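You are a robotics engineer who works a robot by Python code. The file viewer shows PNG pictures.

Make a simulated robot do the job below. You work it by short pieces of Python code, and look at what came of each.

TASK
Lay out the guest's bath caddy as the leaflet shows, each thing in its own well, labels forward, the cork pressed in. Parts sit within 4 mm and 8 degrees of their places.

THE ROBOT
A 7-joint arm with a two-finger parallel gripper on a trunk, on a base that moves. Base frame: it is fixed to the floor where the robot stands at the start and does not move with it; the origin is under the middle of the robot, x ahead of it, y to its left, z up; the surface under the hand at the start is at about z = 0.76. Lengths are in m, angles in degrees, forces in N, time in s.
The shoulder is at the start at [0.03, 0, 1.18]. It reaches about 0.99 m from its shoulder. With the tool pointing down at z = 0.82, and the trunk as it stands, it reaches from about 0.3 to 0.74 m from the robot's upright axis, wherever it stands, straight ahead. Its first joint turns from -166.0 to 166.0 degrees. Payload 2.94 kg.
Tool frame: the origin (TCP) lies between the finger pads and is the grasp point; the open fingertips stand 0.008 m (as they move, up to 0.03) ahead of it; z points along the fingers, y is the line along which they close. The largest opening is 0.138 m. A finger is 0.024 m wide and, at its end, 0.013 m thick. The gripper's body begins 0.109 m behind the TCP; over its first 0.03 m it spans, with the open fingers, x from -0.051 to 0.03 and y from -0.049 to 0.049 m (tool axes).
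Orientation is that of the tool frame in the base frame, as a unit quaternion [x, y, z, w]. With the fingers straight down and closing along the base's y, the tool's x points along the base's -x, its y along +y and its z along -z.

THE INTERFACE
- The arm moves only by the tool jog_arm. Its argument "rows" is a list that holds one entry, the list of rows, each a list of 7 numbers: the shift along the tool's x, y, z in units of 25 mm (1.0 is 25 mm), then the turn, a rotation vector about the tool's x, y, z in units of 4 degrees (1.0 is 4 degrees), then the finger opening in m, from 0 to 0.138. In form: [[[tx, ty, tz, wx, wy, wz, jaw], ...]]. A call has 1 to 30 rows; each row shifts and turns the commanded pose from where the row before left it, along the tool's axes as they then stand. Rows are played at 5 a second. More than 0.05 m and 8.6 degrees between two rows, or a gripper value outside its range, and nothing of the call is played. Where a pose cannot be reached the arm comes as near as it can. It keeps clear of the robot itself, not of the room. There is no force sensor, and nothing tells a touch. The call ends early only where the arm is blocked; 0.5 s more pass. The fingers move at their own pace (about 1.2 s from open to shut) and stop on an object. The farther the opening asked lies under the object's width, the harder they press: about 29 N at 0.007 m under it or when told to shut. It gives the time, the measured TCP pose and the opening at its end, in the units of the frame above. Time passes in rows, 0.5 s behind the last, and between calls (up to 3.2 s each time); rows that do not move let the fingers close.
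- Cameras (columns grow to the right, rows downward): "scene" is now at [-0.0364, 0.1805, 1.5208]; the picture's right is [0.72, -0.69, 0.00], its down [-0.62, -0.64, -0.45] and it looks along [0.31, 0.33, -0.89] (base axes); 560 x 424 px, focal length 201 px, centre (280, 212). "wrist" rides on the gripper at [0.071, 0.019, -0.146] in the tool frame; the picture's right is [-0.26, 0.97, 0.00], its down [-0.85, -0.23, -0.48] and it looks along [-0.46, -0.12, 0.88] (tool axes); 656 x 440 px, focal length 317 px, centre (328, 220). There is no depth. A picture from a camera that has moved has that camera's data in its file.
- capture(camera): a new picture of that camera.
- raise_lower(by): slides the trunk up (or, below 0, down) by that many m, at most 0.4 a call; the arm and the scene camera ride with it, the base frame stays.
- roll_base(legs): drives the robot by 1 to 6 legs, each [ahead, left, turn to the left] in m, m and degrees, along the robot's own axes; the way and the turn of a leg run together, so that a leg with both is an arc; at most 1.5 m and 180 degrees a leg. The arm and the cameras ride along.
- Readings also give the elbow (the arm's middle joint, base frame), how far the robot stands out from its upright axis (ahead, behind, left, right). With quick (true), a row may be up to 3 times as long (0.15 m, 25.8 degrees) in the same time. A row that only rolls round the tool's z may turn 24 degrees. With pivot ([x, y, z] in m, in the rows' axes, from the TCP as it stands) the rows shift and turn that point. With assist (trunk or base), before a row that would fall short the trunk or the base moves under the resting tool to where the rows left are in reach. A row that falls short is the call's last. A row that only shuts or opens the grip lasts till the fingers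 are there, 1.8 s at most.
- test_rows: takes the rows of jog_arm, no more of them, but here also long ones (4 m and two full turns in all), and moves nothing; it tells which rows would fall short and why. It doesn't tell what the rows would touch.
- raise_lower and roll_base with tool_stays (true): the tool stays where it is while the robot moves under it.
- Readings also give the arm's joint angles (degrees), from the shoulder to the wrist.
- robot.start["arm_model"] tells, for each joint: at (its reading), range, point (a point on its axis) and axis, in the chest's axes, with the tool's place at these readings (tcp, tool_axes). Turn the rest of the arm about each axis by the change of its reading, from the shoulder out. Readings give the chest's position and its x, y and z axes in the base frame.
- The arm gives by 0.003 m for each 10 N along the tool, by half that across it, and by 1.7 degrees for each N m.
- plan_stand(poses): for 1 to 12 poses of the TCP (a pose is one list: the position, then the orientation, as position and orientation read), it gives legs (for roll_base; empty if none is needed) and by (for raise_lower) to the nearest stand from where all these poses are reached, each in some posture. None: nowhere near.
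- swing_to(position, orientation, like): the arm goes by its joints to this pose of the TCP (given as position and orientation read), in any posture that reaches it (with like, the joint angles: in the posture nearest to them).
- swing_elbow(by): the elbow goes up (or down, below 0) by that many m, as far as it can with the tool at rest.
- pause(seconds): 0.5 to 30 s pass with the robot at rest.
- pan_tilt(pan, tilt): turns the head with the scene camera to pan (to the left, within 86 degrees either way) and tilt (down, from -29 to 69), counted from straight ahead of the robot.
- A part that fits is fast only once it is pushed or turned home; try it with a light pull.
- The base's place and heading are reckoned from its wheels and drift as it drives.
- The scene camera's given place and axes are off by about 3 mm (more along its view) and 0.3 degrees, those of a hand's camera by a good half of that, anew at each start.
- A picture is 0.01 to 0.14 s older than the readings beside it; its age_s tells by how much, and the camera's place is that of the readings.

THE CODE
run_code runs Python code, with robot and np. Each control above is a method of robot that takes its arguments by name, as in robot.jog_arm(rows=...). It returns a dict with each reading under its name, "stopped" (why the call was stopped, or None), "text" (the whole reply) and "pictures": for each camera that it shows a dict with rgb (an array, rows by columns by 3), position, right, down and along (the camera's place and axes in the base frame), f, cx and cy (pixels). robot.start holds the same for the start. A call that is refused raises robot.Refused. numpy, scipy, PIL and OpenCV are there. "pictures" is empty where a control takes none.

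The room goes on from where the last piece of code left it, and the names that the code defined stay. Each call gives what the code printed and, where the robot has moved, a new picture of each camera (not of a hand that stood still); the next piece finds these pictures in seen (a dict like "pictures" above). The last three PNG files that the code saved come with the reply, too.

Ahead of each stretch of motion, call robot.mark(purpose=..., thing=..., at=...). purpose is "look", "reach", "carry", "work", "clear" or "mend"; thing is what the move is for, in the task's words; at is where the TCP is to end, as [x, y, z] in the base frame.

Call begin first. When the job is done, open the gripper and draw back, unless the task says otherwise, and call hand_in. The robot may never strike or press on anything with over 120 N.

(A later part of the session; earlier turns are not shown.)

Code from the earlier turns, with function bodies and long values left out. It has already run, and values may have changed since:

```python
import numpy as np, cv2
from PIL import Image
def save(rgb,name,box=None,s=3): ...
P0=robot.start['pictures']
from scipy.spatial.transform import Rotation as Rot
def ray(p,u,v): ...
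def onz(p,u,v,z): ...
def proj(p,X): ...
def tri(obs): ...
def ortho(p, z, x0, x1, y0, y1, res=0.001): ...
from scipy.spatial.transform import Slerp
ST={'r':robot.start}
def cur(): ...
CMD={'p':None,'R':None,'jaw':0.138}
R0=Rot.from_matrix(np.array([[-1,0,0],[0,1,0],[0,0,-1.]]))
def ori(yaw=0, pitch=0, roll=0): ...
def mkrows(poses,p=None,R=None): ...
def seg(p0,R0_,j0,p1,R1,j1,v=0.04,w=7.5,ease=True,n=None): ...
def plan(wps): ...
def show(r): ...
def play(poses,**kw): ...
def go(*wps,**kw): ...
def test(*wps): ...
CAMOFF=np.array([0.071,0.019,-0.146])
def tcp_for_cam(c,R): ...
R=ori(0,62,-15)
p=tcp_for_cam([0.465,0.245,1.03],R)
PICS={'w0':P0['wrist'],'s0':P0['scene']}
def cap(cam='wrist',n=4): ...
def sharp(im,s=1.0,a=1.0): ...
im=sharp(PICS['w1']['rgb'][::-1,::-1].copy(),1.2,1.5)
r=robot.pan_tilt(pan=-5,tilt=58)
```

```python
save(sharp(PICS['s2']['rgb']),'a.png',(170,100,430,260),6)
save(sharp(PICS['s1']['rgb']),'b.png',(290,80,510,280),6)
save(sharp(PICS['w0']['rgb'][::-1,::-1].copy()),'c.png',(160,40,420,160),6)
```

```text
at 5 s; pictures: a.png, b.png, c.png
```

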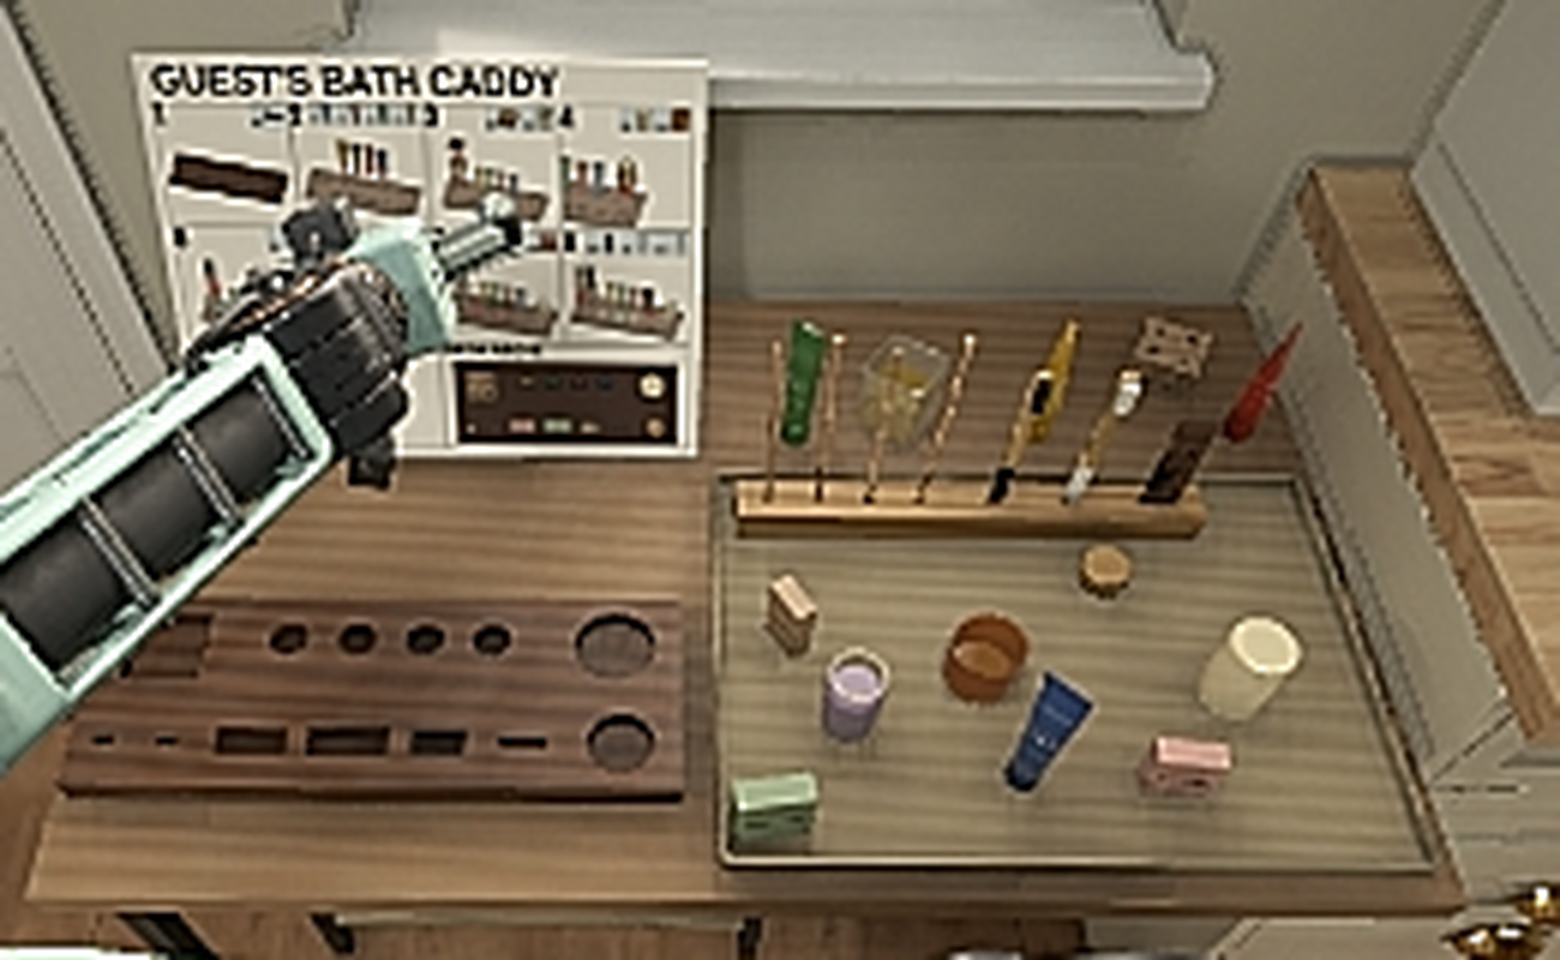

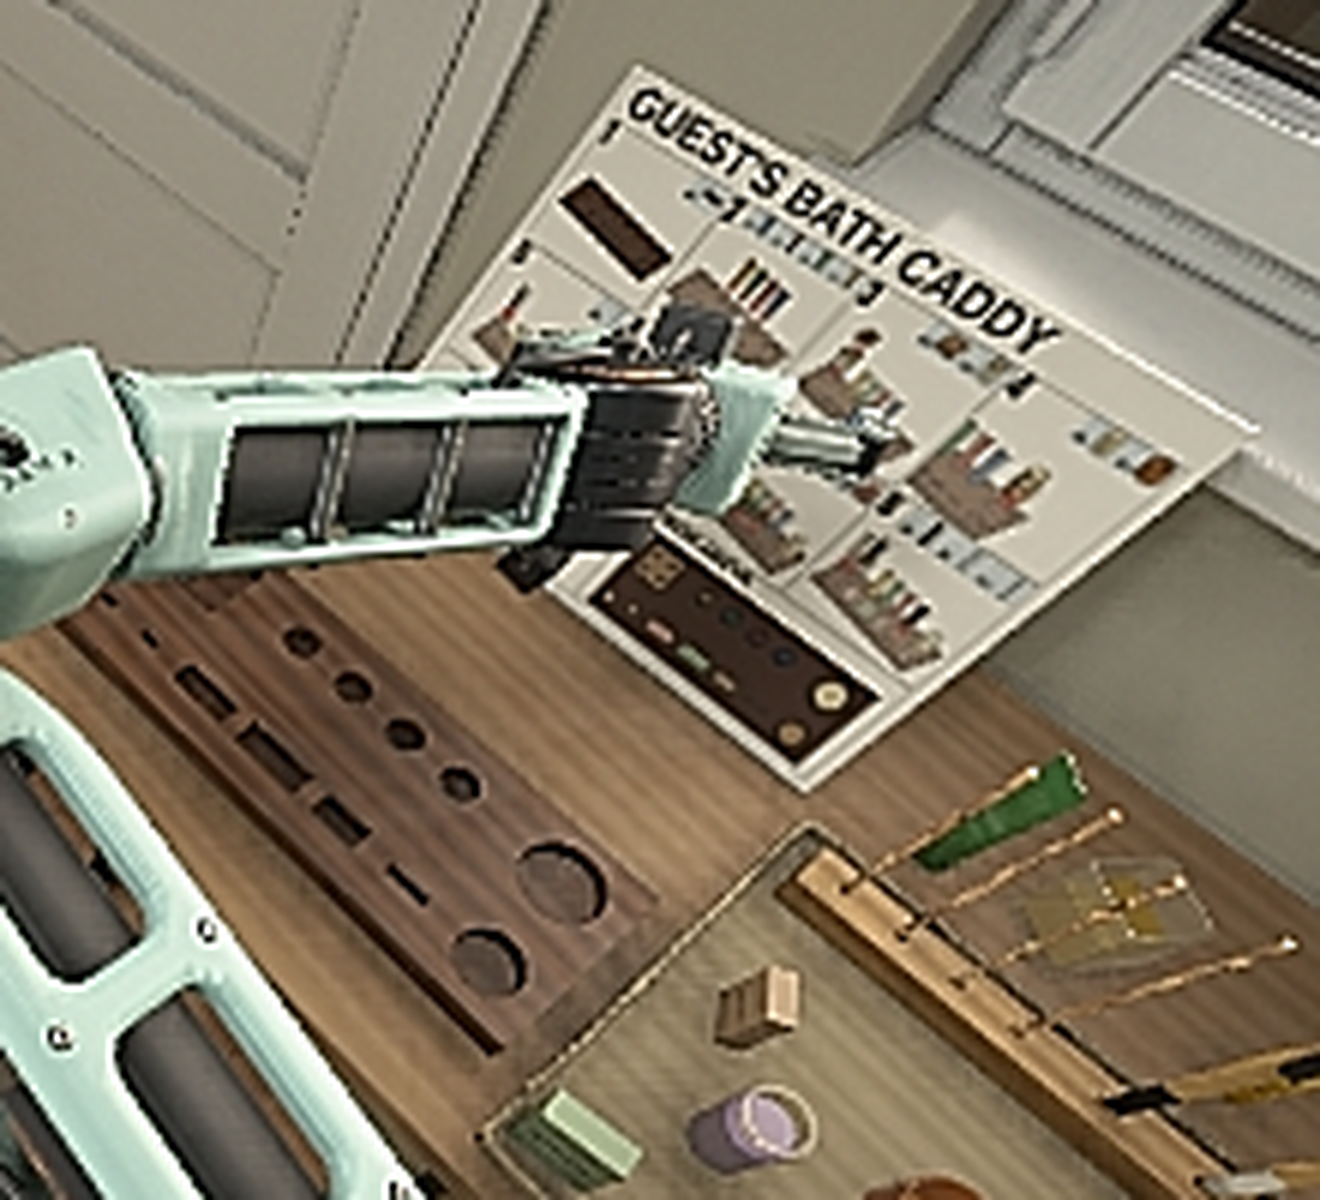

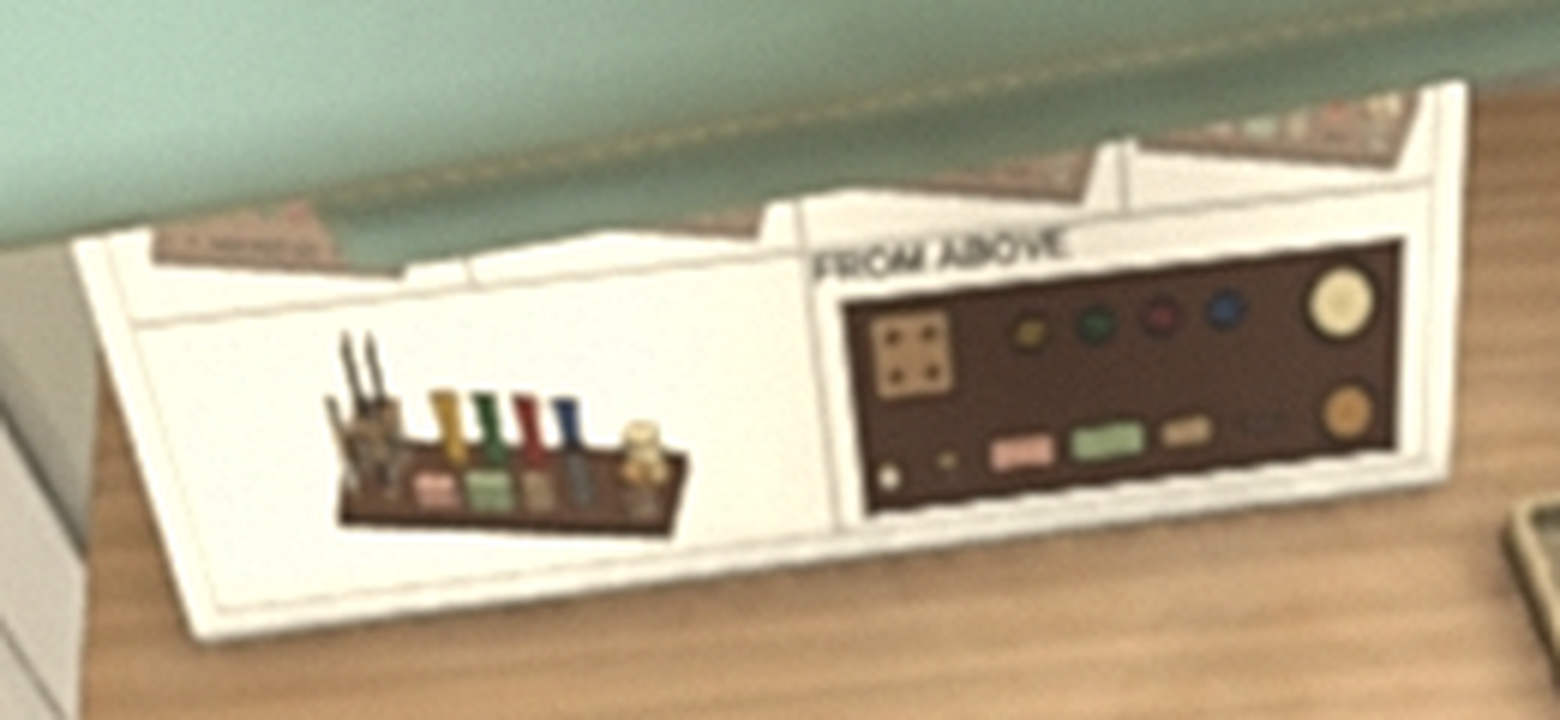

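```python
s2=PICS['s2'];s1=PICS['s1'];w0=PICS['w0'];w1=PICS['w1']
A=lambda x,y:(s2,170+x/6,100+y/6)
B=lambda x,y:(s1,290+x/6,80+y/6)
C=lambda x,y:(w0,656-(160+x/6),440-(40+y/6))
print('leaf BR',tri([A(695,457),B(803,792),C(1447,478)]))
print('leaf TR',tri([A(708,62),B(1260,430),(w1,656-1327/2.5,440-555/2.5)]))
print('from-above TR',tri([A(678,363),B(880,697),C(1403,238)]))
print('leaf BL',onz(*C(200,640),0.757))
for n,(x,y) in dict(green=(796,435),yellow=(1040,432),red=(1240,432),blue=(1020,780),diff=(895,420),lid=(1170,355),cork=(1103,582),candle=(1232,692),amber=(980,675),jar=(848,720),gs=(772,835),ts=(790,640),ps=(1182,785),rackL=(740,535),rackR=(1195,535),tableFL=(28,900),tableFR=(1462,910),tableBR=(1240,303),trayFL=(722,865),trayBR=(1298,480)).items():
    print(n,onz(*A(x,y),0.757))
for n,(x,y) in dict(counterBack=(1310,168),counterFront=(1530,738)).items(): print(n,onz(*A(x,y),0.9))
W0=lambda x,y:(w0,x/2,y/2)
print('green top',tri([A(806,328),B(1072,772),W0(404,771)]))
print('green bot',tri([A(796,435),B(927,858),W0(442,668)]))
print('reed1 top',tri([A(777,345),B(1030,773),W0(360,773)]))
print('reed1 bot',tri([A(768,496),B(847,886),W0(428,620)]))
print('reed2 top',tri([A(838,340),B(1116,815),W0(313,786)]))
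print('blue top',tri([A(1068,688),(s1,360+498/5,180+628/5),W0(25,493)]))
print('blue bot',tri([A(1020,780),(s1,360+353/5,180+633/5),W0(150,418)]))
```

```text
leaf BR (array([0.6572, 0.0407, 0.7822]), [array([ 0.1, -0.1]), array([ 1.3, -1.3]), array([-0.3, -3.6])])
leaf TR (array([0.8069, 0.0247, 1.0268]), [array([-0.6,  0.2]), array([ 1.1, -0.7]), array([-2.6, -1.6])])
from-above TR (array([0.7002, 0.0522, 0.8446]), [array([-0.1,  0. ]), array([ 1.4, -1.3]), array([-0.7, -3.6])])
leaf BL [0.7252 0.4492 0.757 ]
green [ 0.6967 -0.0506  0.757 ]
yellow [ 0.6817 -0.2595  0.757 ]
red [ 0.6666 -0.4303  0.757 ]
blue [ 0.3557 -0.1605  0.757 ]
diff [ 0.7064 -0.1383  0.757 ]
lid [ 0.7629 -0.3995  0.757 ]
cork [ 0.5211 -0.2684  0.757 ]
candle [ 0.4136 -0.3353  0.757 ]
amber [ 0.4447 -0.1522  0.757 ]
jar [ 0.415  -0.0471  0.757 ]
gs [0.329 0.021 0.757]
ts [ 0.4885 -0.0149  0.757 ]
ps [ 0.3417 -0.2739  0.757 ]
rackL [0.5929 0.0105 0.757 ]
rackR [ 0.5605 -0.3557  0.757 ]
tableFL [0.3259 0.525  0.757 ]
tableFR [ 0.2343 -0.4308  0.757 ]
tableBR [ 0.8237 -0.4855  0.757 ]
trayFL [0.3099 0.058  0.757 ]
trayBR [ 0.6098 -0.46    0.757 ]
counterBack [ 0.822  -0.4846  0.9   ]
counterFront [ 0.2881 -0.4136  0.9   ]
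green top (array([ 0.6796, -0.0417,  0.8929]), [array([-0.2, -0.2]), array([ 1.4, -1.2]), array([-0.5, -3.9])])
green bot (array([ 0.68  , -0.0453,  0.7753]), [array([-0.2, -0. ]), array([ 2. , -1.3]), array([-0.3, -4.2])])
reed1 top (array([ 0.5864, -0.0017,  0.9628]), [array([0. , 0.2]), array([ 1.7, -1.8]), array([-0.5, -4.7])])
reed1 bot (array([ 0.5924, -0.0086,  0.8056]), [array([ 0. , -0.2]), array([ 1.4, -1. ]), array([-0.1, -4. ])])
reed2 top (array([ 0.593 , -0.0435,  0.961 ]), [array([-0.1, -0.4]), array([ 1.3, -1.3]), array([-0.5, -4.9])])
blue top (array([ 0.3516, -0.1571,  0.8915]), [array([ 0.6, -0.2]), array([ 1.4, -1.4]), array([ 0.7, -4.8])])
blue bot (array([ 0.3504, -0.1562,  0.7742]), [array([ 0.4, -0.6]), array([ 2. , -0.9]), array([ 1. , -5.8])])
at 5 s; pictures: none, as the robot has not moved
```

```python
R=ori(-5,45,-15);p=tcp_for_cam([0.53,0.19,0.96],R);print(p)
test(dict(p=p,R=R))
robot.mark(purpose='look',thing='leaflet',at=[float(x) for x in p])
r=go(dict(p=p,R=R))
PICS['w2']=cap('wrist',6)
im=sharp(PICS['w2']['rgb'][::-1,::-1].copy(),1.2,1.5)
save(im,'a.png',(300,220,620,440),5)
save(im,'b.png',(0,220,320,440),5)
def mount(pic,r):
    p=np.array(r['position']);R=Rot.from_quat(r['orientation'])
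    return R.inv().apply(pic['position']-p),R.inv().apply(pic['right']),R.inv().apply(pic['along'])
print(mount(PICS['w2'],r),mount(w0,robot.start))
rr=robot.capture(camera='wrist');print(rr.keys());print(rr['text'])
```

```text
[0.6846 0.1765 0.9087]
every row is in reach
t 6.1 p [0.6851, 0.1766, 0.909] q [-0.079, 0.92, -0.065, 0.378] open 0.1379 J [-64.2, 72.0, -60.0, 100.2, -59.2, -21.9, 105.8] stopped None chest [-0.0002, 0.0004, 1.181] base [-0.0003, 0.0011, -0.0]
err mm [0.5 0.1 0.3] deg [ 0.23 -0.13 -0.09]
(array([ 0.0712,  0.0185, -0.1461]), array([-0.2616,  0.9652, -0.0018]), array([-0.4566, -0.1222,  0.8813])) (array([ 0.0697,  0.0175, -0.1462]), array([-0.2607,  0.9655, -0.0007]), array([-0.459 , -0.1232,  0.8799]))
dict_keys(['stopped', 'text', 'taken', 'pictures'])
taken
at 6 s; pictures: scene, wrist, a.png, b.png
```

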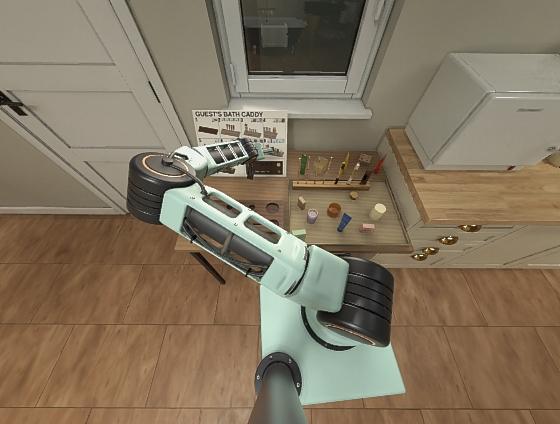

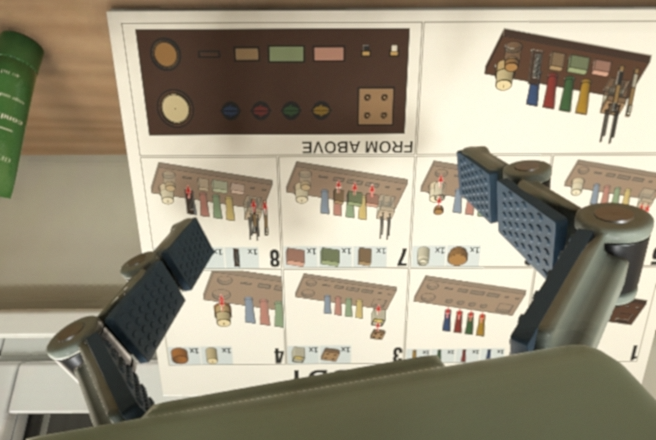

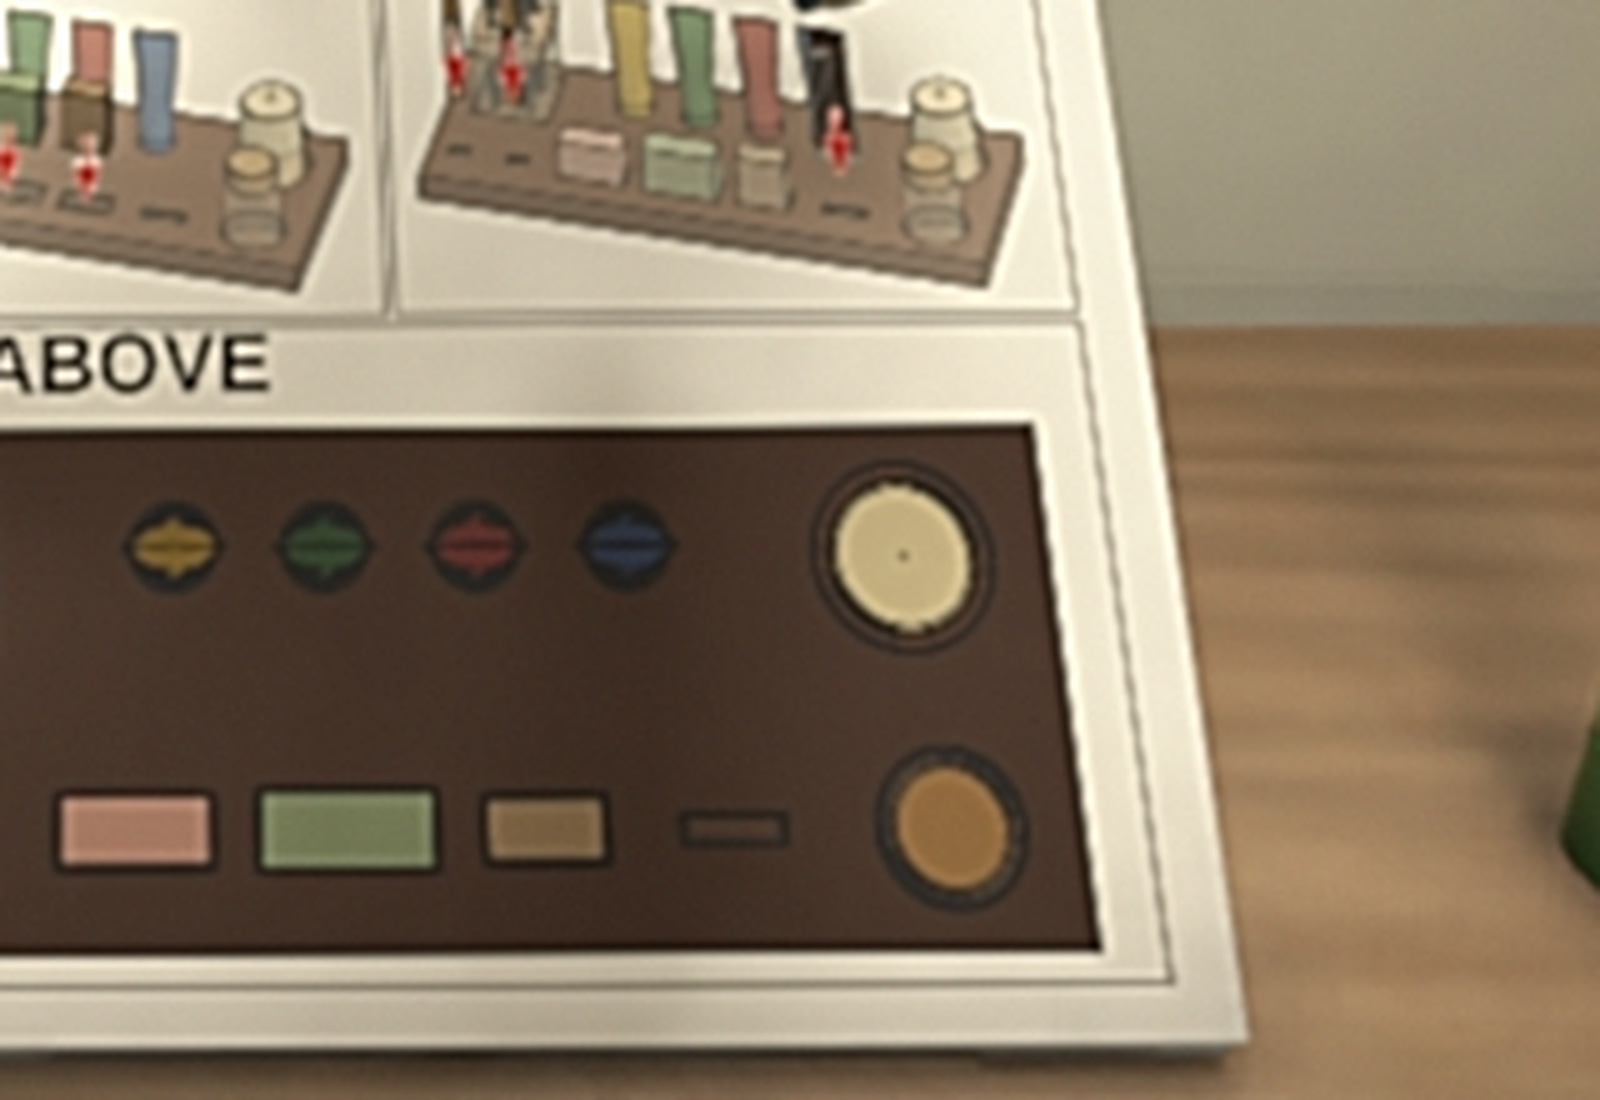

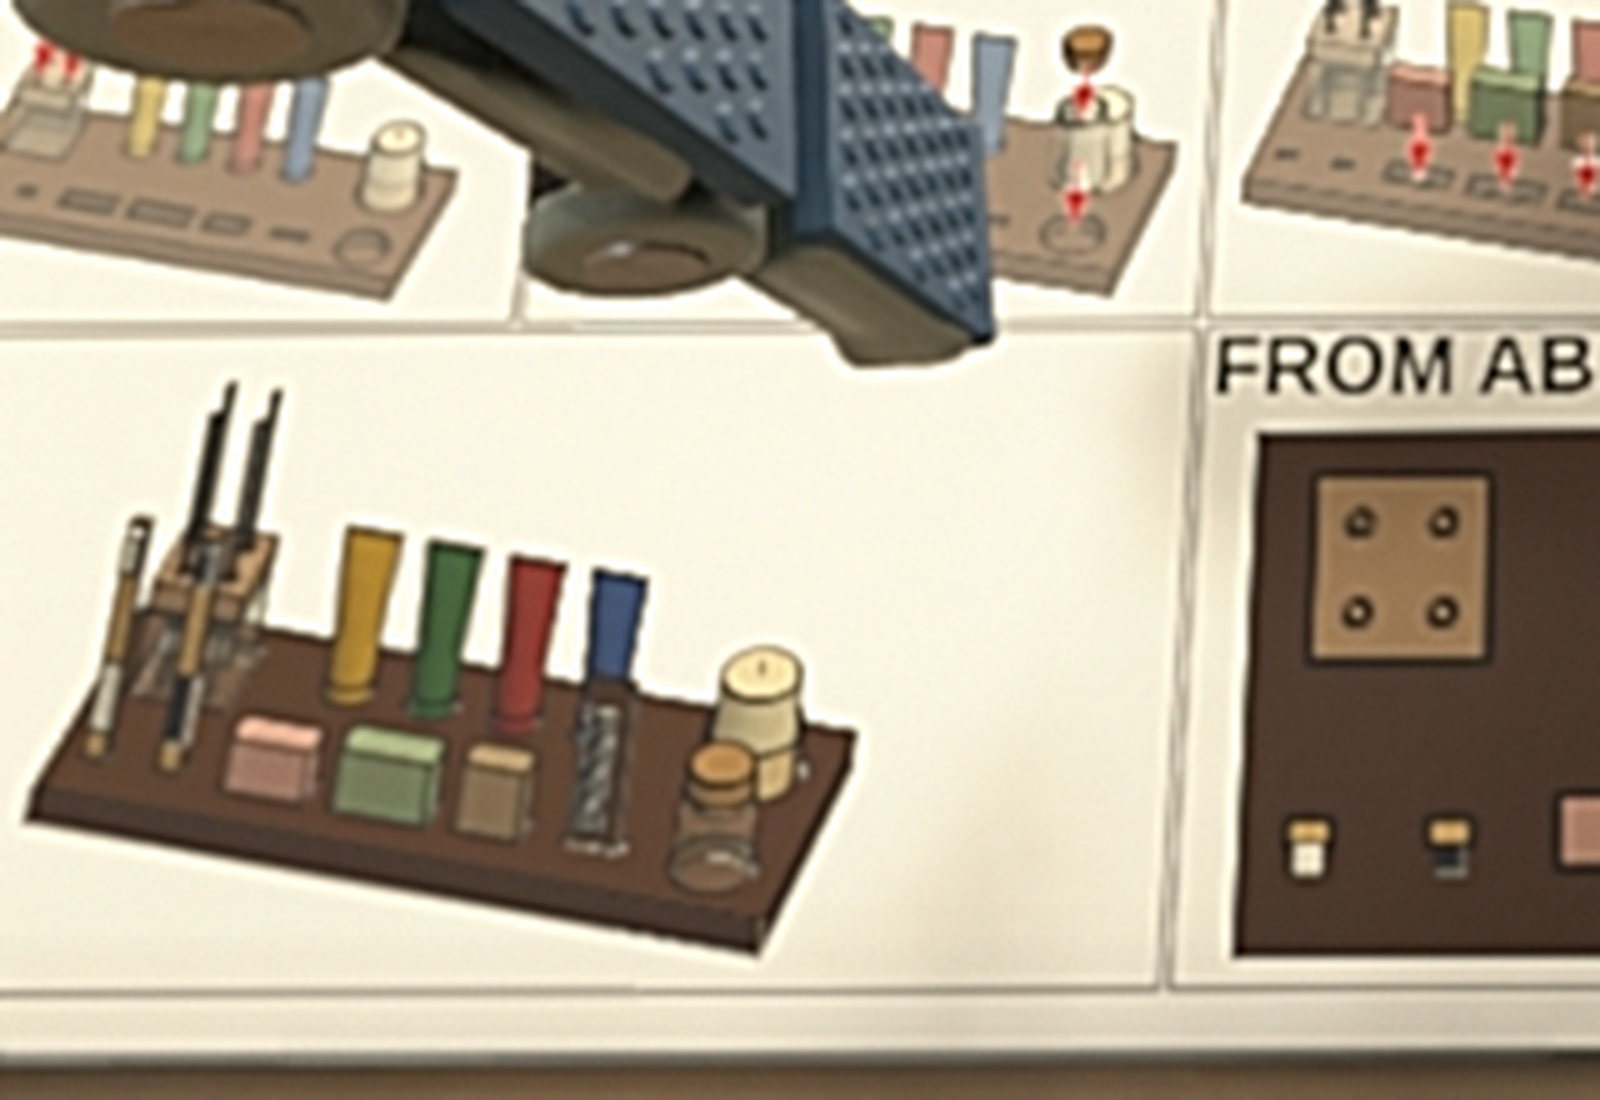

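```python
def flowplan(wps,v=0.044,w=7.8,acc=0.02):
    """wps: dicts p,R,j, r (corner radius), v (speed limit on the way to it, m/row). Rounded corners, trapezoid speed."""
    P=[CMD['p']];Rs=[CMD['R']];J=[CMD['jaw']];V=[v];RAD=[0]
    for k in wps:
        P.append(np.array(k.get('p',P[-1]),float));Rs.append(k.get('R',Rs[-1]));J.append(k.get('j',J[-1]));V.append(k.get('v',v));RAD.append(k.get('r',0.03))
    n=len(P)
    L=[max(np.linalg.norm(P[i+1]-P[i]),np.degrees((Rs[i].inv()*Rs[i+1]).magnitude())*v/w*0.2,1e-5) for i in range(n-1)]
    sl=Slerp(np.arange(n),Rot.concatenate(Rs))
    def lin(t):
        i=min(int(t),n-2);return P[i]+(P[i+1]-P[i])*(t-i)
    ts=np.linspace(0,n-1,(n-1)*300+1);pos=np.array([lin(t) for t in ts])
    for i in range(1,n-1):
        a=min(RAD[i]/L[i-1],0.5);b=min(RAD[i]/L[i],0.5)
        if a<=0 or b<=0: continue
        m=(ts>i-a)&(ts<i+b)
        s=np.where(ts[m]<i,0.5*(ts[m]-(i-a))/a,0.5+0.5*(ts[m]-i)/b)[:,None]
        pos[m]=(1-s)**2*lin(i-a)+2*s*(1-s)*P[i]+s**2*lin(i+b)
    rot=sl(ts)
    dp=np.linalg.norm(np.diff(pos,axis=0),axis=1);da=np.degrees((rot[:-1].inv()*rot[1:]).magnitude())
    ds=np.maximum(np.maximum(dp,da*v/w),1e-9)
    vl=np.array([V[min(int(t),n-2)+1] for t in ts]);vl[0]=vl[-1]=0.003
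    for i in range(1,len(vl)): vl[i]=min(vl[i],np.sqrt(vl[i-1]**2+2*acc*ds[i-1]))
    for i in range(len(vl)-2,-1,-1): vl[i]=min(vl[i],np.sqrt(vl[i+1]**2+2*acc*0.6*ds[i]))
    T=np.r_[0,np.cumsum(ds/(0.5*(vl[1:]+vl[:-1])))]
    N=max(1,int(np.ceil(T[-1])));out=[]
    for k in range(1,N+1):
        t=np.interp(T[-1]*k/N,T,ts)
        p=np.array([np.interp(t,ts,pos[:,c]) for c in range(3)])
        out.append((p,sl(min(t,n-1)),J[min(int(t-1e-9),n-2)+1]))
    return out
def flow(*wps,v=0.044,w=7.8,acc=0.02,**kw): return play(flowplan(wps,v,w,acc),**kw)
def ftest(*wps):
    ps=flowplan(wps);st=max(1,int(np.ceil(len(ps)/29)))
    q=ps[st-1::st]+[ps[-1]]
    r=robot.test_rows(rows=[mkrows(q)]);print(len(ps),'rows:',r['text']);return r
def mark(purpose,thing,at): robot.mark(purpose=purpose,thing=thing,at=[round(float(x),4) for x in at])
READ={}
def shot(name,n=5):
    PICS[name]=cap('wrist',n);READ[name]=(ST['r'],CMD['p'].copy(),CMD['R']);return PICS[name]
READ['w2']=(ST['r'],CMD['p'].copy(),CMD['R'])
R=ori(-5,32,-15);p=tcp_for_cam([0.32,-0.20,1.10],R);print(p)
wp=[dict(p=[0.57,0.12,1.03],R=ori(-5,38,-15),r=0.08),dict(p=p,R=R)]
ftest(*wp)
mark('look','tubes',p)
r=flow(*wp)
w3=shot('w3')
save(sharp(w3['rgb'][::-1,::-1].copy(),1.2,1.2),'a.png',(0,80,656,440),2.5)
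```

```text
[ 0.4592 -0.2122  1.0151]
15 rows: every row is in reach
t 9.5 p [0.461, -0.2108, 1.0133] q [-0.085, 0.957, -0.045, 0.275] open 0.1379 J [-27.9, 42.2, -76.5, 131.2, -84.5, -54.6, 60.0] stopped None chest [0.0004, 0.0011, 1.1783] base [-0.0003, 0.0011, -0.0]
err mm [ 1.8  1.4 -1.8] deg [ 0.31 -0.37  0.25]
at 9 s; pictures: scene, wrist, a.png
```

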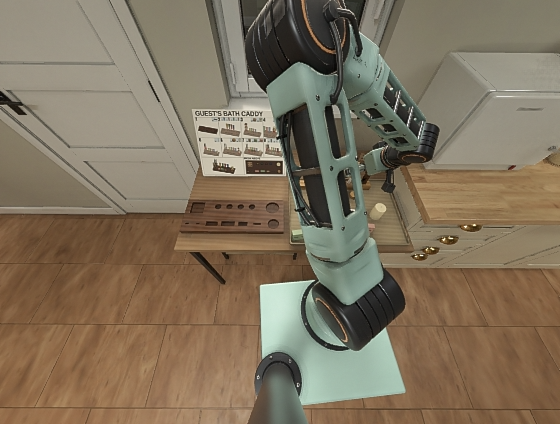

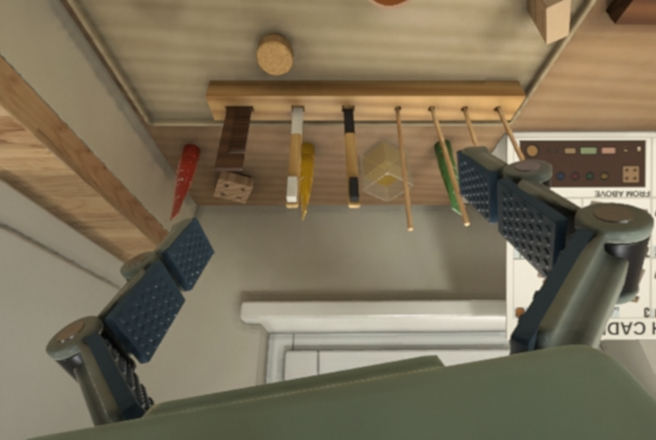

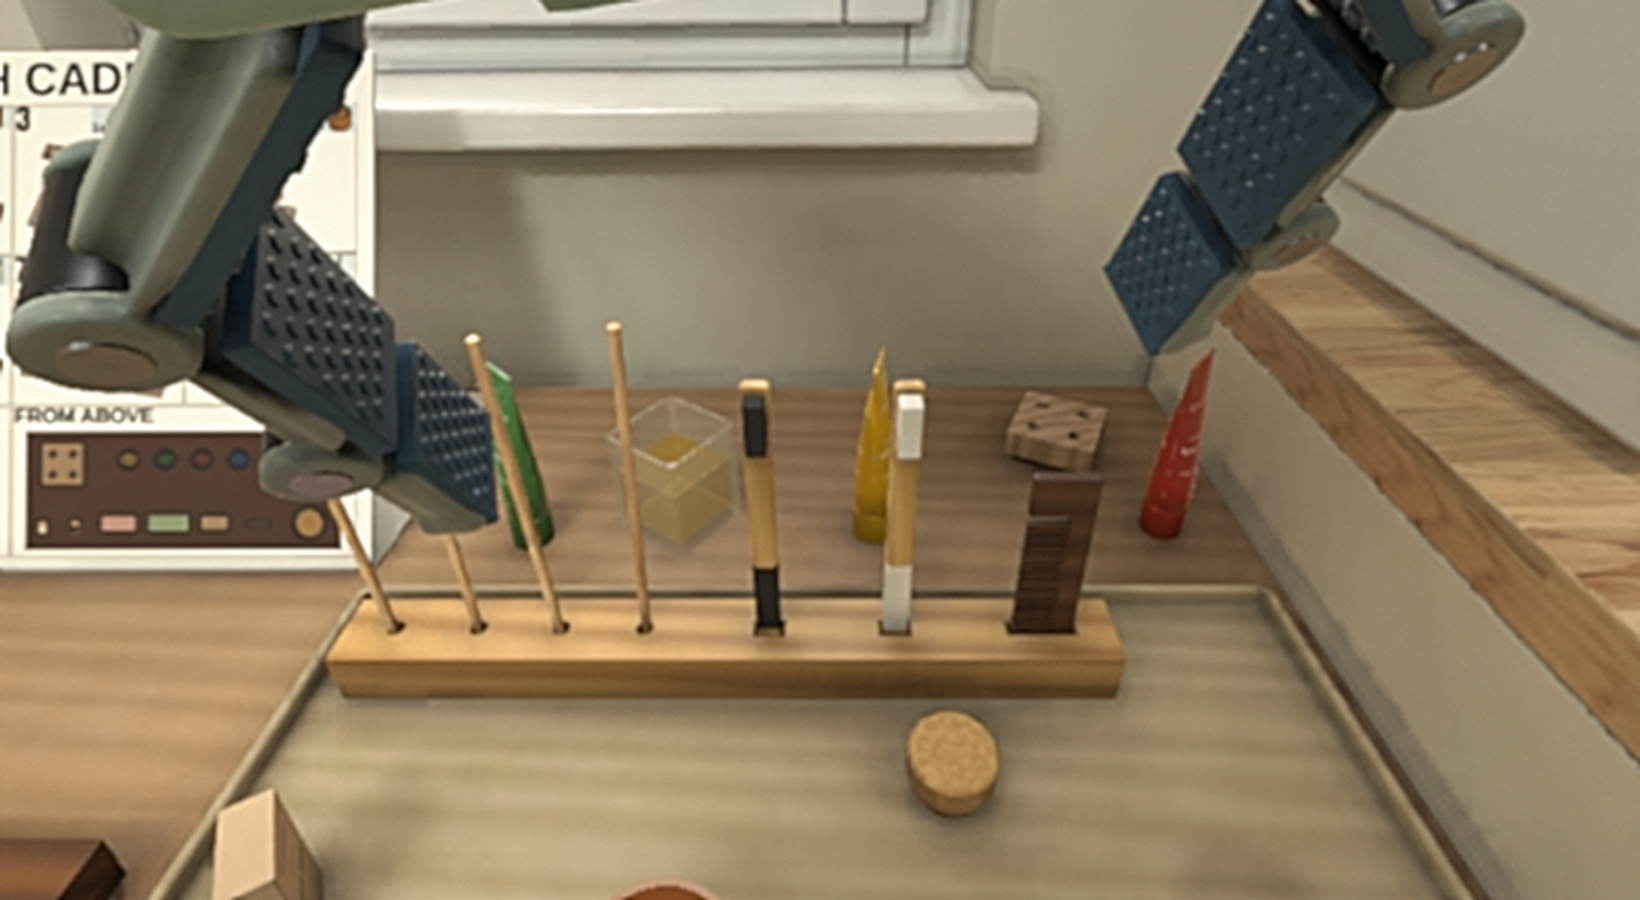

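```python
from scipy.optimize import least_squares
from scipy import ndimage as ndi
# gripper mask (open) in the wrist picture
def gripmask():
    m=np.zeros((440,656),np.uint8)
    cv2.fillPoly(m,[np.array([(450,142),(490,140),(520,155),(556,157),(560,190),(600,198),(656,200),(656,440),(0,440),(0,430),(80,418),(40,345),(50,320),(110,290),(115,255),(150,240),(190,212),(220,250),(190,300),(150,365),(160,395),(435,348),(505,345),(510,320),(535,280),(490,245),(452,195)])],255)
    return m>0
GM=gripmask()
def planepic(p,O,U,V,us,vs):
    UU,VV=np.meshgrid(us,vs)
    X=O+UU[...,None]*U+VV[...,None]*V
    uv=proj(p,X).astype(np.float32)
    im=cv2.remap(p['rgb'],uv[...,0]-0.5,uv[...,1]-0.5,cv2.INTER_CUBIC)
    H,Wd=p['rgb'].shape[:2]
    ok=(uv[...,0]>2)&(uv[...,0]<Wd-2)&(uv[...,1]>2)&(uv[...,1]<H-2)
    if Wd==656: ok&=~(cv2.remap(GM.astype(np.uint8),uv[...,0],uv[...,1],cv2.INTER_NEAREST)>0)
    return im,ok,uv
w2=PICS['w2']
F=lambda p,x,y,x0,y0,s:(p,656-(x0+x/s),440-(y0+y/s))
print(tri([F(w2,1247,1040,300,220,5),F(w3,377,570,0,80,2.5),C(1447,478)]))
print(tri([F(w2,1032,425,300,220,5),F(w3,345,433,0,80,2.5),C(1403,238)]))
print(tri([F(w2,1258,433,0,220,5),F(w3,28,433,0,80,2.5),C(843,302)]))
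print(tri([F(w2,1235,957,0,220,5),F(w3,25,548,0,80,2.5),C(866,517)]))
print(tri([(w1,656-1327/2.5,440-555/2.5),F(w3,375,53,0,80,2.5),A(708,62)]))
ya=np.radians(-4.8);U=np.array([np.sin(ya),-np.cos(ya),0]);Fw=np.array([np.cos(ya),np.sin(ya),0])
V=Fw*np.sin(np.radians(30))+np.array([0,0,np.cos(np.radians(30))])
O=np.array([0.667,0.04,0.768])
us=np.arange(-0.42,0.02,0.0006);vs=np.arange(0.32,-0.02,-0.0006)
ims=[planepic(p,O,U,V,us,vs) for p in (w0,w1,w2,w3)]
g=[i[0]*i[1][...,None] for i in ims]
Image.fromarray(np.vstack([np.hstack(g[:2]),np.hstack(g[2:])])).save('a.png')
```

```text
(array([0.6799, 0.0287, 0.7652]), [array([-0.3,  0.8]), array([-0.2,  0.8]), array([ 0.1, -0.8])])
(array([0.7206, 0.0436, 0.834 ]), [array([0., 0.]), array([-0.1,  0.8]), array([ 0. , -0.7])])
(array([0.735 , 0.2258, 0.8356]), [array([-2. ,  0.5]), array([0.4, 0.3]), array([ 0.5, -0.5])])
(array([0.7008, 0.229 , 0.7786]), [array([-1.3,  1.9]), array([ 0.4, -0.2]), array([ 0.2, -0.5])])
(array([0.8204, 0.0178, 1.0247]), [array([-1. , -3.4]), array([ 3.1, -0.5]), array([ 0.7, -1.2])])
at 9 s; pictures: a.png
```

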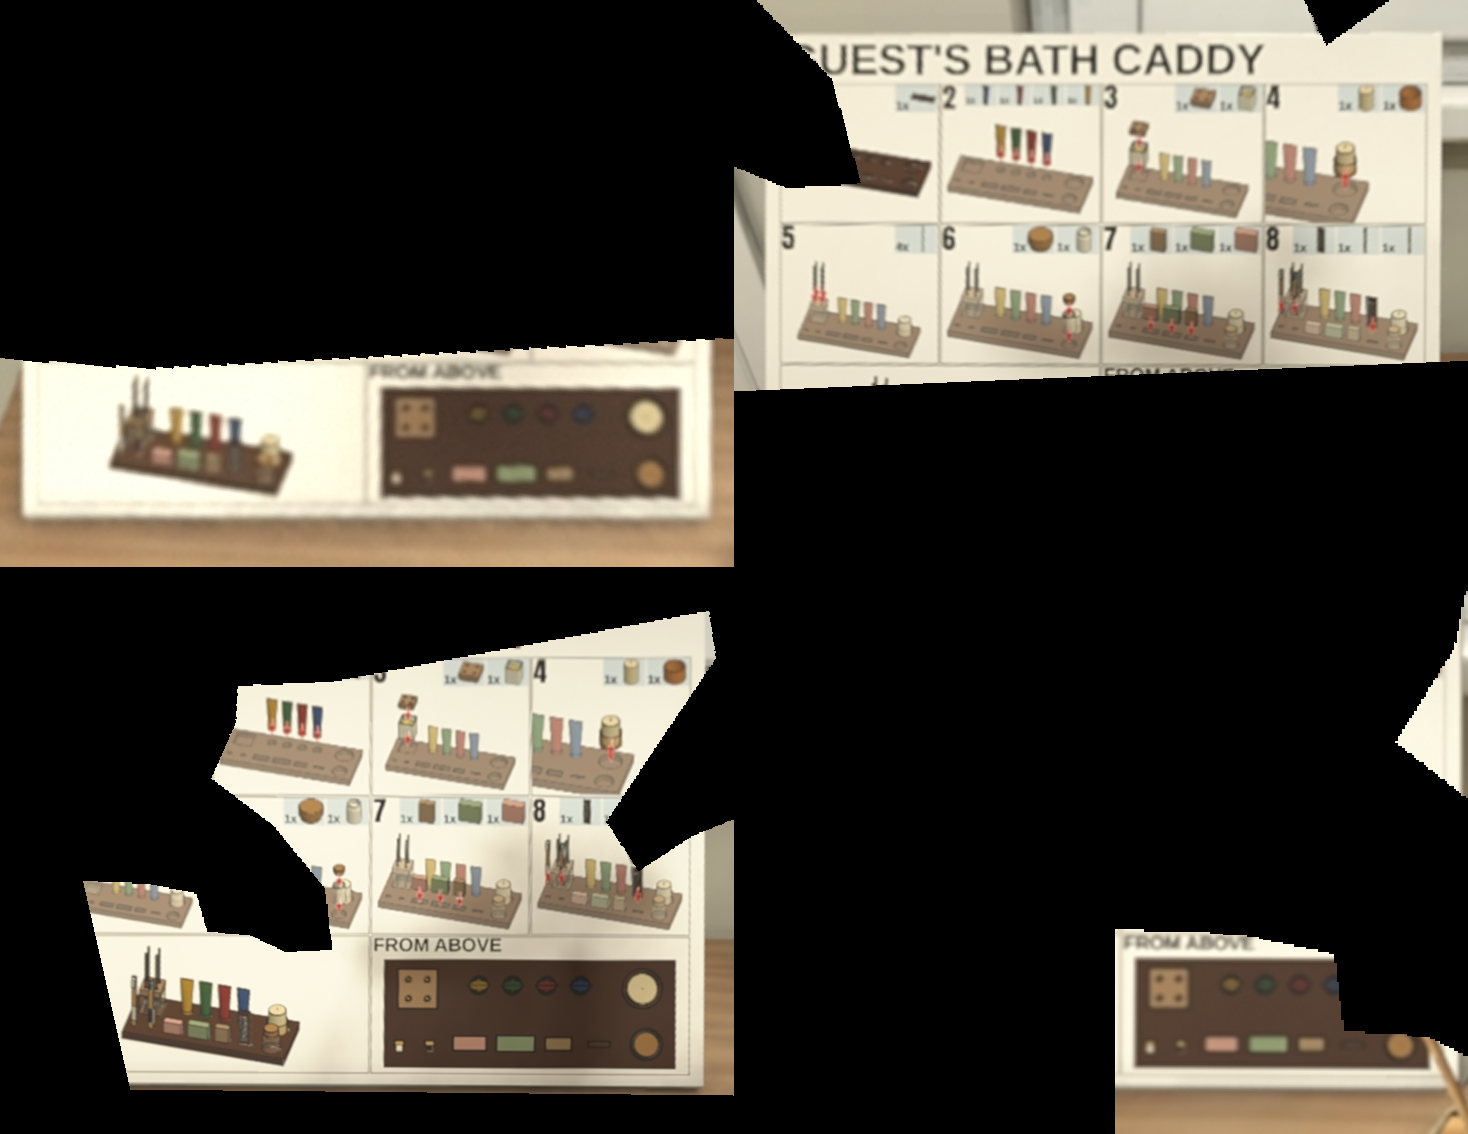

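```python
O=np.array([0.680,0.029,0.765]);ya=np.radians(-5.0);U=np.array([np.sin(ya),-np.cos(ya),0]);Fw=np.array([np.cos(ya),np.sin(ya),0])
V=Fw*np.sin(np.radians(29.5))+np.array([0,0,np.cos(np.radians(29.5))])
us=np.arange(-0.44,0.01,0.0006);vs=np.arange(0.31,-0.01,-0.0006)
names=['w0','w1','w2','w3']
PP={n:planepic(PICS[n],O,U,V,us,vs) for n in names}
def gray(im): return cv2.cvtColor(im,cv2.COLOR_RGB2GRAY).astype(np.float32)
def sub(res):
    _,mx,_,(x,y)=cv2.minMaxLoc(res)
    if x<1 or y<1 or x>=res.shape[1]-1 or y>=res.shape[0]-1: return None
    f=lambda a,b,c:0.5*(a-c)/(a-2*b+c)
    return x+f(res[y,x-1],res[y,x],res[y,x+1]),y+f(res[y-1,x],res[y,x],res[y+1,x]),mx
def patchtracks(PP,ref,h=16,s=10,thr=0.85,N=120):
    g=gray(PP[ref][0]);ok=cv2.erode(PP[ref][1].astype(np.uint8),np.ones((2*h+3,2*h+3)),borderValue=0)
    pts=cv2.goodFeaturesToTrack(cv2.GaussianBlur(g,(0,0),2),N,0.02,16,mask=ok,blockSize=9)
    tr=[]
    if pts is None: return tr
    for x,y in pts[:,0].astype(int):
        if x<h+s or y<h+s or x>=g.shape[1]-h-s or y>=g.shape[0]-h-s: continue
        t={ref:PP[ref][2][y,x].astype(float)}
        T=cv2.GaussianBlur(g,(0,0),1.2)[y-h:y+h+1,x-h:x+h+1]
        for n in PP:
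            if n==ref or not PP[n][1][y-h-3:y+h+4,x-h-3:x+h+4].all(): continue
            res=cv2.matchTemplate(gray(PP[n][0])[y-h-s:y+h+s+1,x-h-s:x+h+s+1],T,cv2.TM_CCOEFF_NORMED)
            q=sub(res)
            if q is None or q[2]<thr: continue
            xx,yy=x-s+q[0],y-s+q[1]
            t[n]=np.array([ndi.map_coordinates(PP[n][2][...,c],[[yy],[xx]],order=1)[0] for c in (0,1)],float)
        if len(t)>1: tr.append(t)
    return tr
TR_leaf=patchtracks(PP,'w2')
print(len(TR_leaf),{n:sum(n in t for t in TR_leaf) for n in names})
def camR(p):
    M=np.stack([p['right'],p['down'],p['along']],1);u,_,vt=np.linalg.svd(M);return u@vt
def adj(p,m,d=np.zeros(6),df=0):
    # m: mount error (camera axes: shift, rotvec), d: this picture's own error
    R=camR(p);q=dict(p)
    q['position']=p['position']+R@m[:3]+d[:3]
    R2=Rot.from_rotvec(d[3:]).as_matrix()@R@Rot.from_rotvec(m[3:6]).as_matrix()
    q['right'],q['down'],q['along']=R2.T;q['f']=p['f']*(1+df);return q
def BA(tracks,names,fk=False,sp=0.0005,sr=0.1,spx=0.3):
    X0=np.array([tri([(PICS[n],*uv) for n,uv in t.items()])[0] for t in tracks])
    idx={n:[i for i,t in enumerate(tracks) if n in t] for n in names}
    ob={n:np.array([tracks[i][n] for i in idx[n]]) for n in names}
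    nn=len(names)
    def res(x):
        m=x[:6];df,k1=x[6:8];X=x[8+6*nn:].reshape(-1,3);out=[]
        for k,n in enumerate(names):
            if not idx[n]: continue
            q=adj(PICS[n],m,x[8+6*k:14+6*k],df);uv=proj(q,X[idx[n]])
            c=np.array([q['cx'],q['cy']]);e=(uv-c)/q['f'];uv=c+(uv-c)*(1+k1*(e**2).sum(1,keepdims=True))
            out.append(((uv-ob[n])/spx).ravel())
        pr=[m[:3]/0.002,m[3:]/np.radians(0.2),[df/(0.02 if fk else 1e-5),k1/(0.05 if fk else 1e-5)],(x[8:8+6*nn].reshape(-1,6)/np.r_[[sp]*3,[np.radians(sr)]*3]).ravel()]
        return np.concatenate(out+pr)
    x0=np.r_[np.zeros(8+6*nn),X0.ravel()]
    s=least_squares(res,x0,loss='soft_l1',f_scale=2,x_scale=0.001)
    x=s.x;r=res(x)[:-(8+6*nn)]*spx
    cov=np.linalg.inv(s.jac.T@s.jac);sd=np.sqrt(np.diag(cov))
    print('rms px',r.std().round(3),'mount mm',x[:3]*1e3,'+-',sd[:3]*1e3,'deg',np.degrees(x[3:6]),'+-',np.degrees(sd[3:6]),'df,k1',x[6:8],sd[6:8])
    for k,n in enumerate(names): print(n,np.round(x[8+6*k:11+6*k]*1e3,2),np.round(np.degrees(x[11+6*k:14+6*k]),2))
    return x[:6],{n:x[8+6*k:14+6*k] for k,n in enumerate(names)},x[8+6*nn:].reshape(-1,3),x[6:8]
m,D,X,fk=BA(TR_leaf,names,True)
m,D,X,fk=BA(TR_leaf,names,False)
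c=X.mean(0);u,s,vt=np.linalg.svd(X-c);print(c,vt[2],s/np.sqrt(len(X)))
```

```text
112 {'w0': 35, 'w1': 75, 'w2': 112, 'w3': 12}
rms px 0.058 mount mm [-0.0852 -0.3385  0.168 ] +- [1.979  1.7126 1.6417] deg [0.0861 0.1421 0.0646] +- [0.1566 0.1071 0.1107] df,k1 [ 0.0009 -0.001 ] [0.004  0.0024]
w0 [-0.06  0.04 -0.02] [ 0.03  0.03 -0.  ]
w1 [-0.06  0.01 -0.06] [0.01 0.03 0.02]
w2 [ 0.13 -0.1   0.03] [-0.03 -0.03 -0.03]
w3 [-0.01  0.06  0.05] [ 0.02 -0.02  0.02]
rms px 0.058 mount mm [-0.1064 -0.3081  0.327 ] +- [1.9747 1.6986 1.3528] deg [0.0871 0.1479 0.0649] +- [0.1544 0.098  0.1107] df,k1 [ 0. -0.] [0. 0.]
w0 [-0.06  0.04 -0.03] [ 0.04  0.04 -0.01]
w1 [-0.05 -0.   -0.04] [0.01 0.03 0.02]
w2 [ 0.11 -0.09  0.02] [-0.03 -0.04 -0.03]
w3 [0.   0.05 0.06] [ 0.02 -0.02  0.02]
[0.7654 0.2022 0.8897] [-0.8574  0.0749  0.5092] [0.1001 0.0602 0.0008]
at 9 s; pictures: none, as the robot has not moved
```

```python
from PIL import ImageDraw
MOUNT=m.copy()
def P(n): return adj(PICS[n],MOUNT) if n[0]=='w' else PICS[n]
def crop(n,box,s=8,lines=(),pts=(),grid=10,sh=1.0,gain=1.0):
    p=P(n) if isinstance(n,str) else n
    rgb=sharp(p['rgb'],1.2,sh)
    if gain!=1: rgb=(255*(rgb/255.)**(1/gain)).astype(np.uint8)
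    im=Image.fromarray(rgb).crop(box).resize((int((box[2]-box[0])*s),int((box[3]-box[1])*s)),Image.BICUBIC)
    d=ImageDraw.Draw(im)
    if grid:
        for u in range(int(np.ceil(box[0]/grid))*grid,box[2],grid):
            x=(u-box[0])*s;d.line([(x,0),(x,7)],fill=(255,255,0));d.text((x+2,7),str(u),fill=(255,255,0))
        for v in range(int(np.ceil(box[1]/grid))*grid,box[3],grid):
            y=(v-box[1])*s;d.line([(0,y),(7,y)],fill=(255,255,0));d.text((9,y-5),str(v),fill=(255,255,0))
        for u in range(int(np.ceil(box[0]/grid))*grid,box[2],grid):
            for v in range(int(np.ceil(box[1]/grid))*grid,box[3],grid):
                x=(u-box[0])*s;y=(v-box[1])*s;d.rectangle([x-0.5,y-0.5,x+0.5,y+0.5],fill=(255,255,0))
    for L in lines:
        col=(0,255,255)
        if isinstance(L,tuple): L,col=L
        uv=(proj(p,np.asarray(L))-box[:2])*s;d.line([tuple(x) for x in uv],fill=col,width=1)
    for X in pts:
        x,y=(proj(p,X)-box[:2])*s;d.ellipse([x-3,y-3,x+3,y+3],outline=(255,0,255))
    return im
def sheet(ims,name):
    Wd=sum(i.width for i in ims)+6*(len(ims)-1);H=max(i.height for i in ims);o=Image.new('RGB',(Wd,H));x=0
    for i in ims: o.paste(i,(x,0));x+=i.width+6
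    o.save(name)
sheet([crop('w0',(180,320,240,400),9),crop('w3',(425,130,475,225),9),crop('w2',(0,20,60,210),5)],'a.png')
sheet([crop('w3',(160,135,260,230),8),crop('w3',(280,130,330,230),8),crop('w3',(350,130,420,210),8)],'b.png')
print(robot.capture(camera='wrist')['pictures']['wrist']['position'],PICS['w3']['position'])
print(mount(PICS['w3'],ST['r']))
for n in ('w2','w3'):
    r_,cp,cR=READ[n];print(cR.inv().apply(PICS[n]['position']-cp),cR.inv().apply(PICS[n]['right']),cR.inv().apply(PICS[n]['along']))
```

```text
[ 0.3214 -0.1997  1.0977] [ 0.3214 -0.1997  1.0977]
(array([ 0.0707,  0.0189, -0.1462]), array([-0.2624,  0.965 , -0.0001]), array([-0.4573, -0.1243,  0.8806]))
[ 0.0709  0.0186 -0.1458] [-0.2654  0.9642 -0.0036] [-0.4582 -0.1229  0.8804]
[ 0.0709  0.0194 -0.1433] [-0.2619  0.9651 -0.0075] [-0.4641 -0.1192  0.8777]
at 9 s; pictures: a.png, b.png
```

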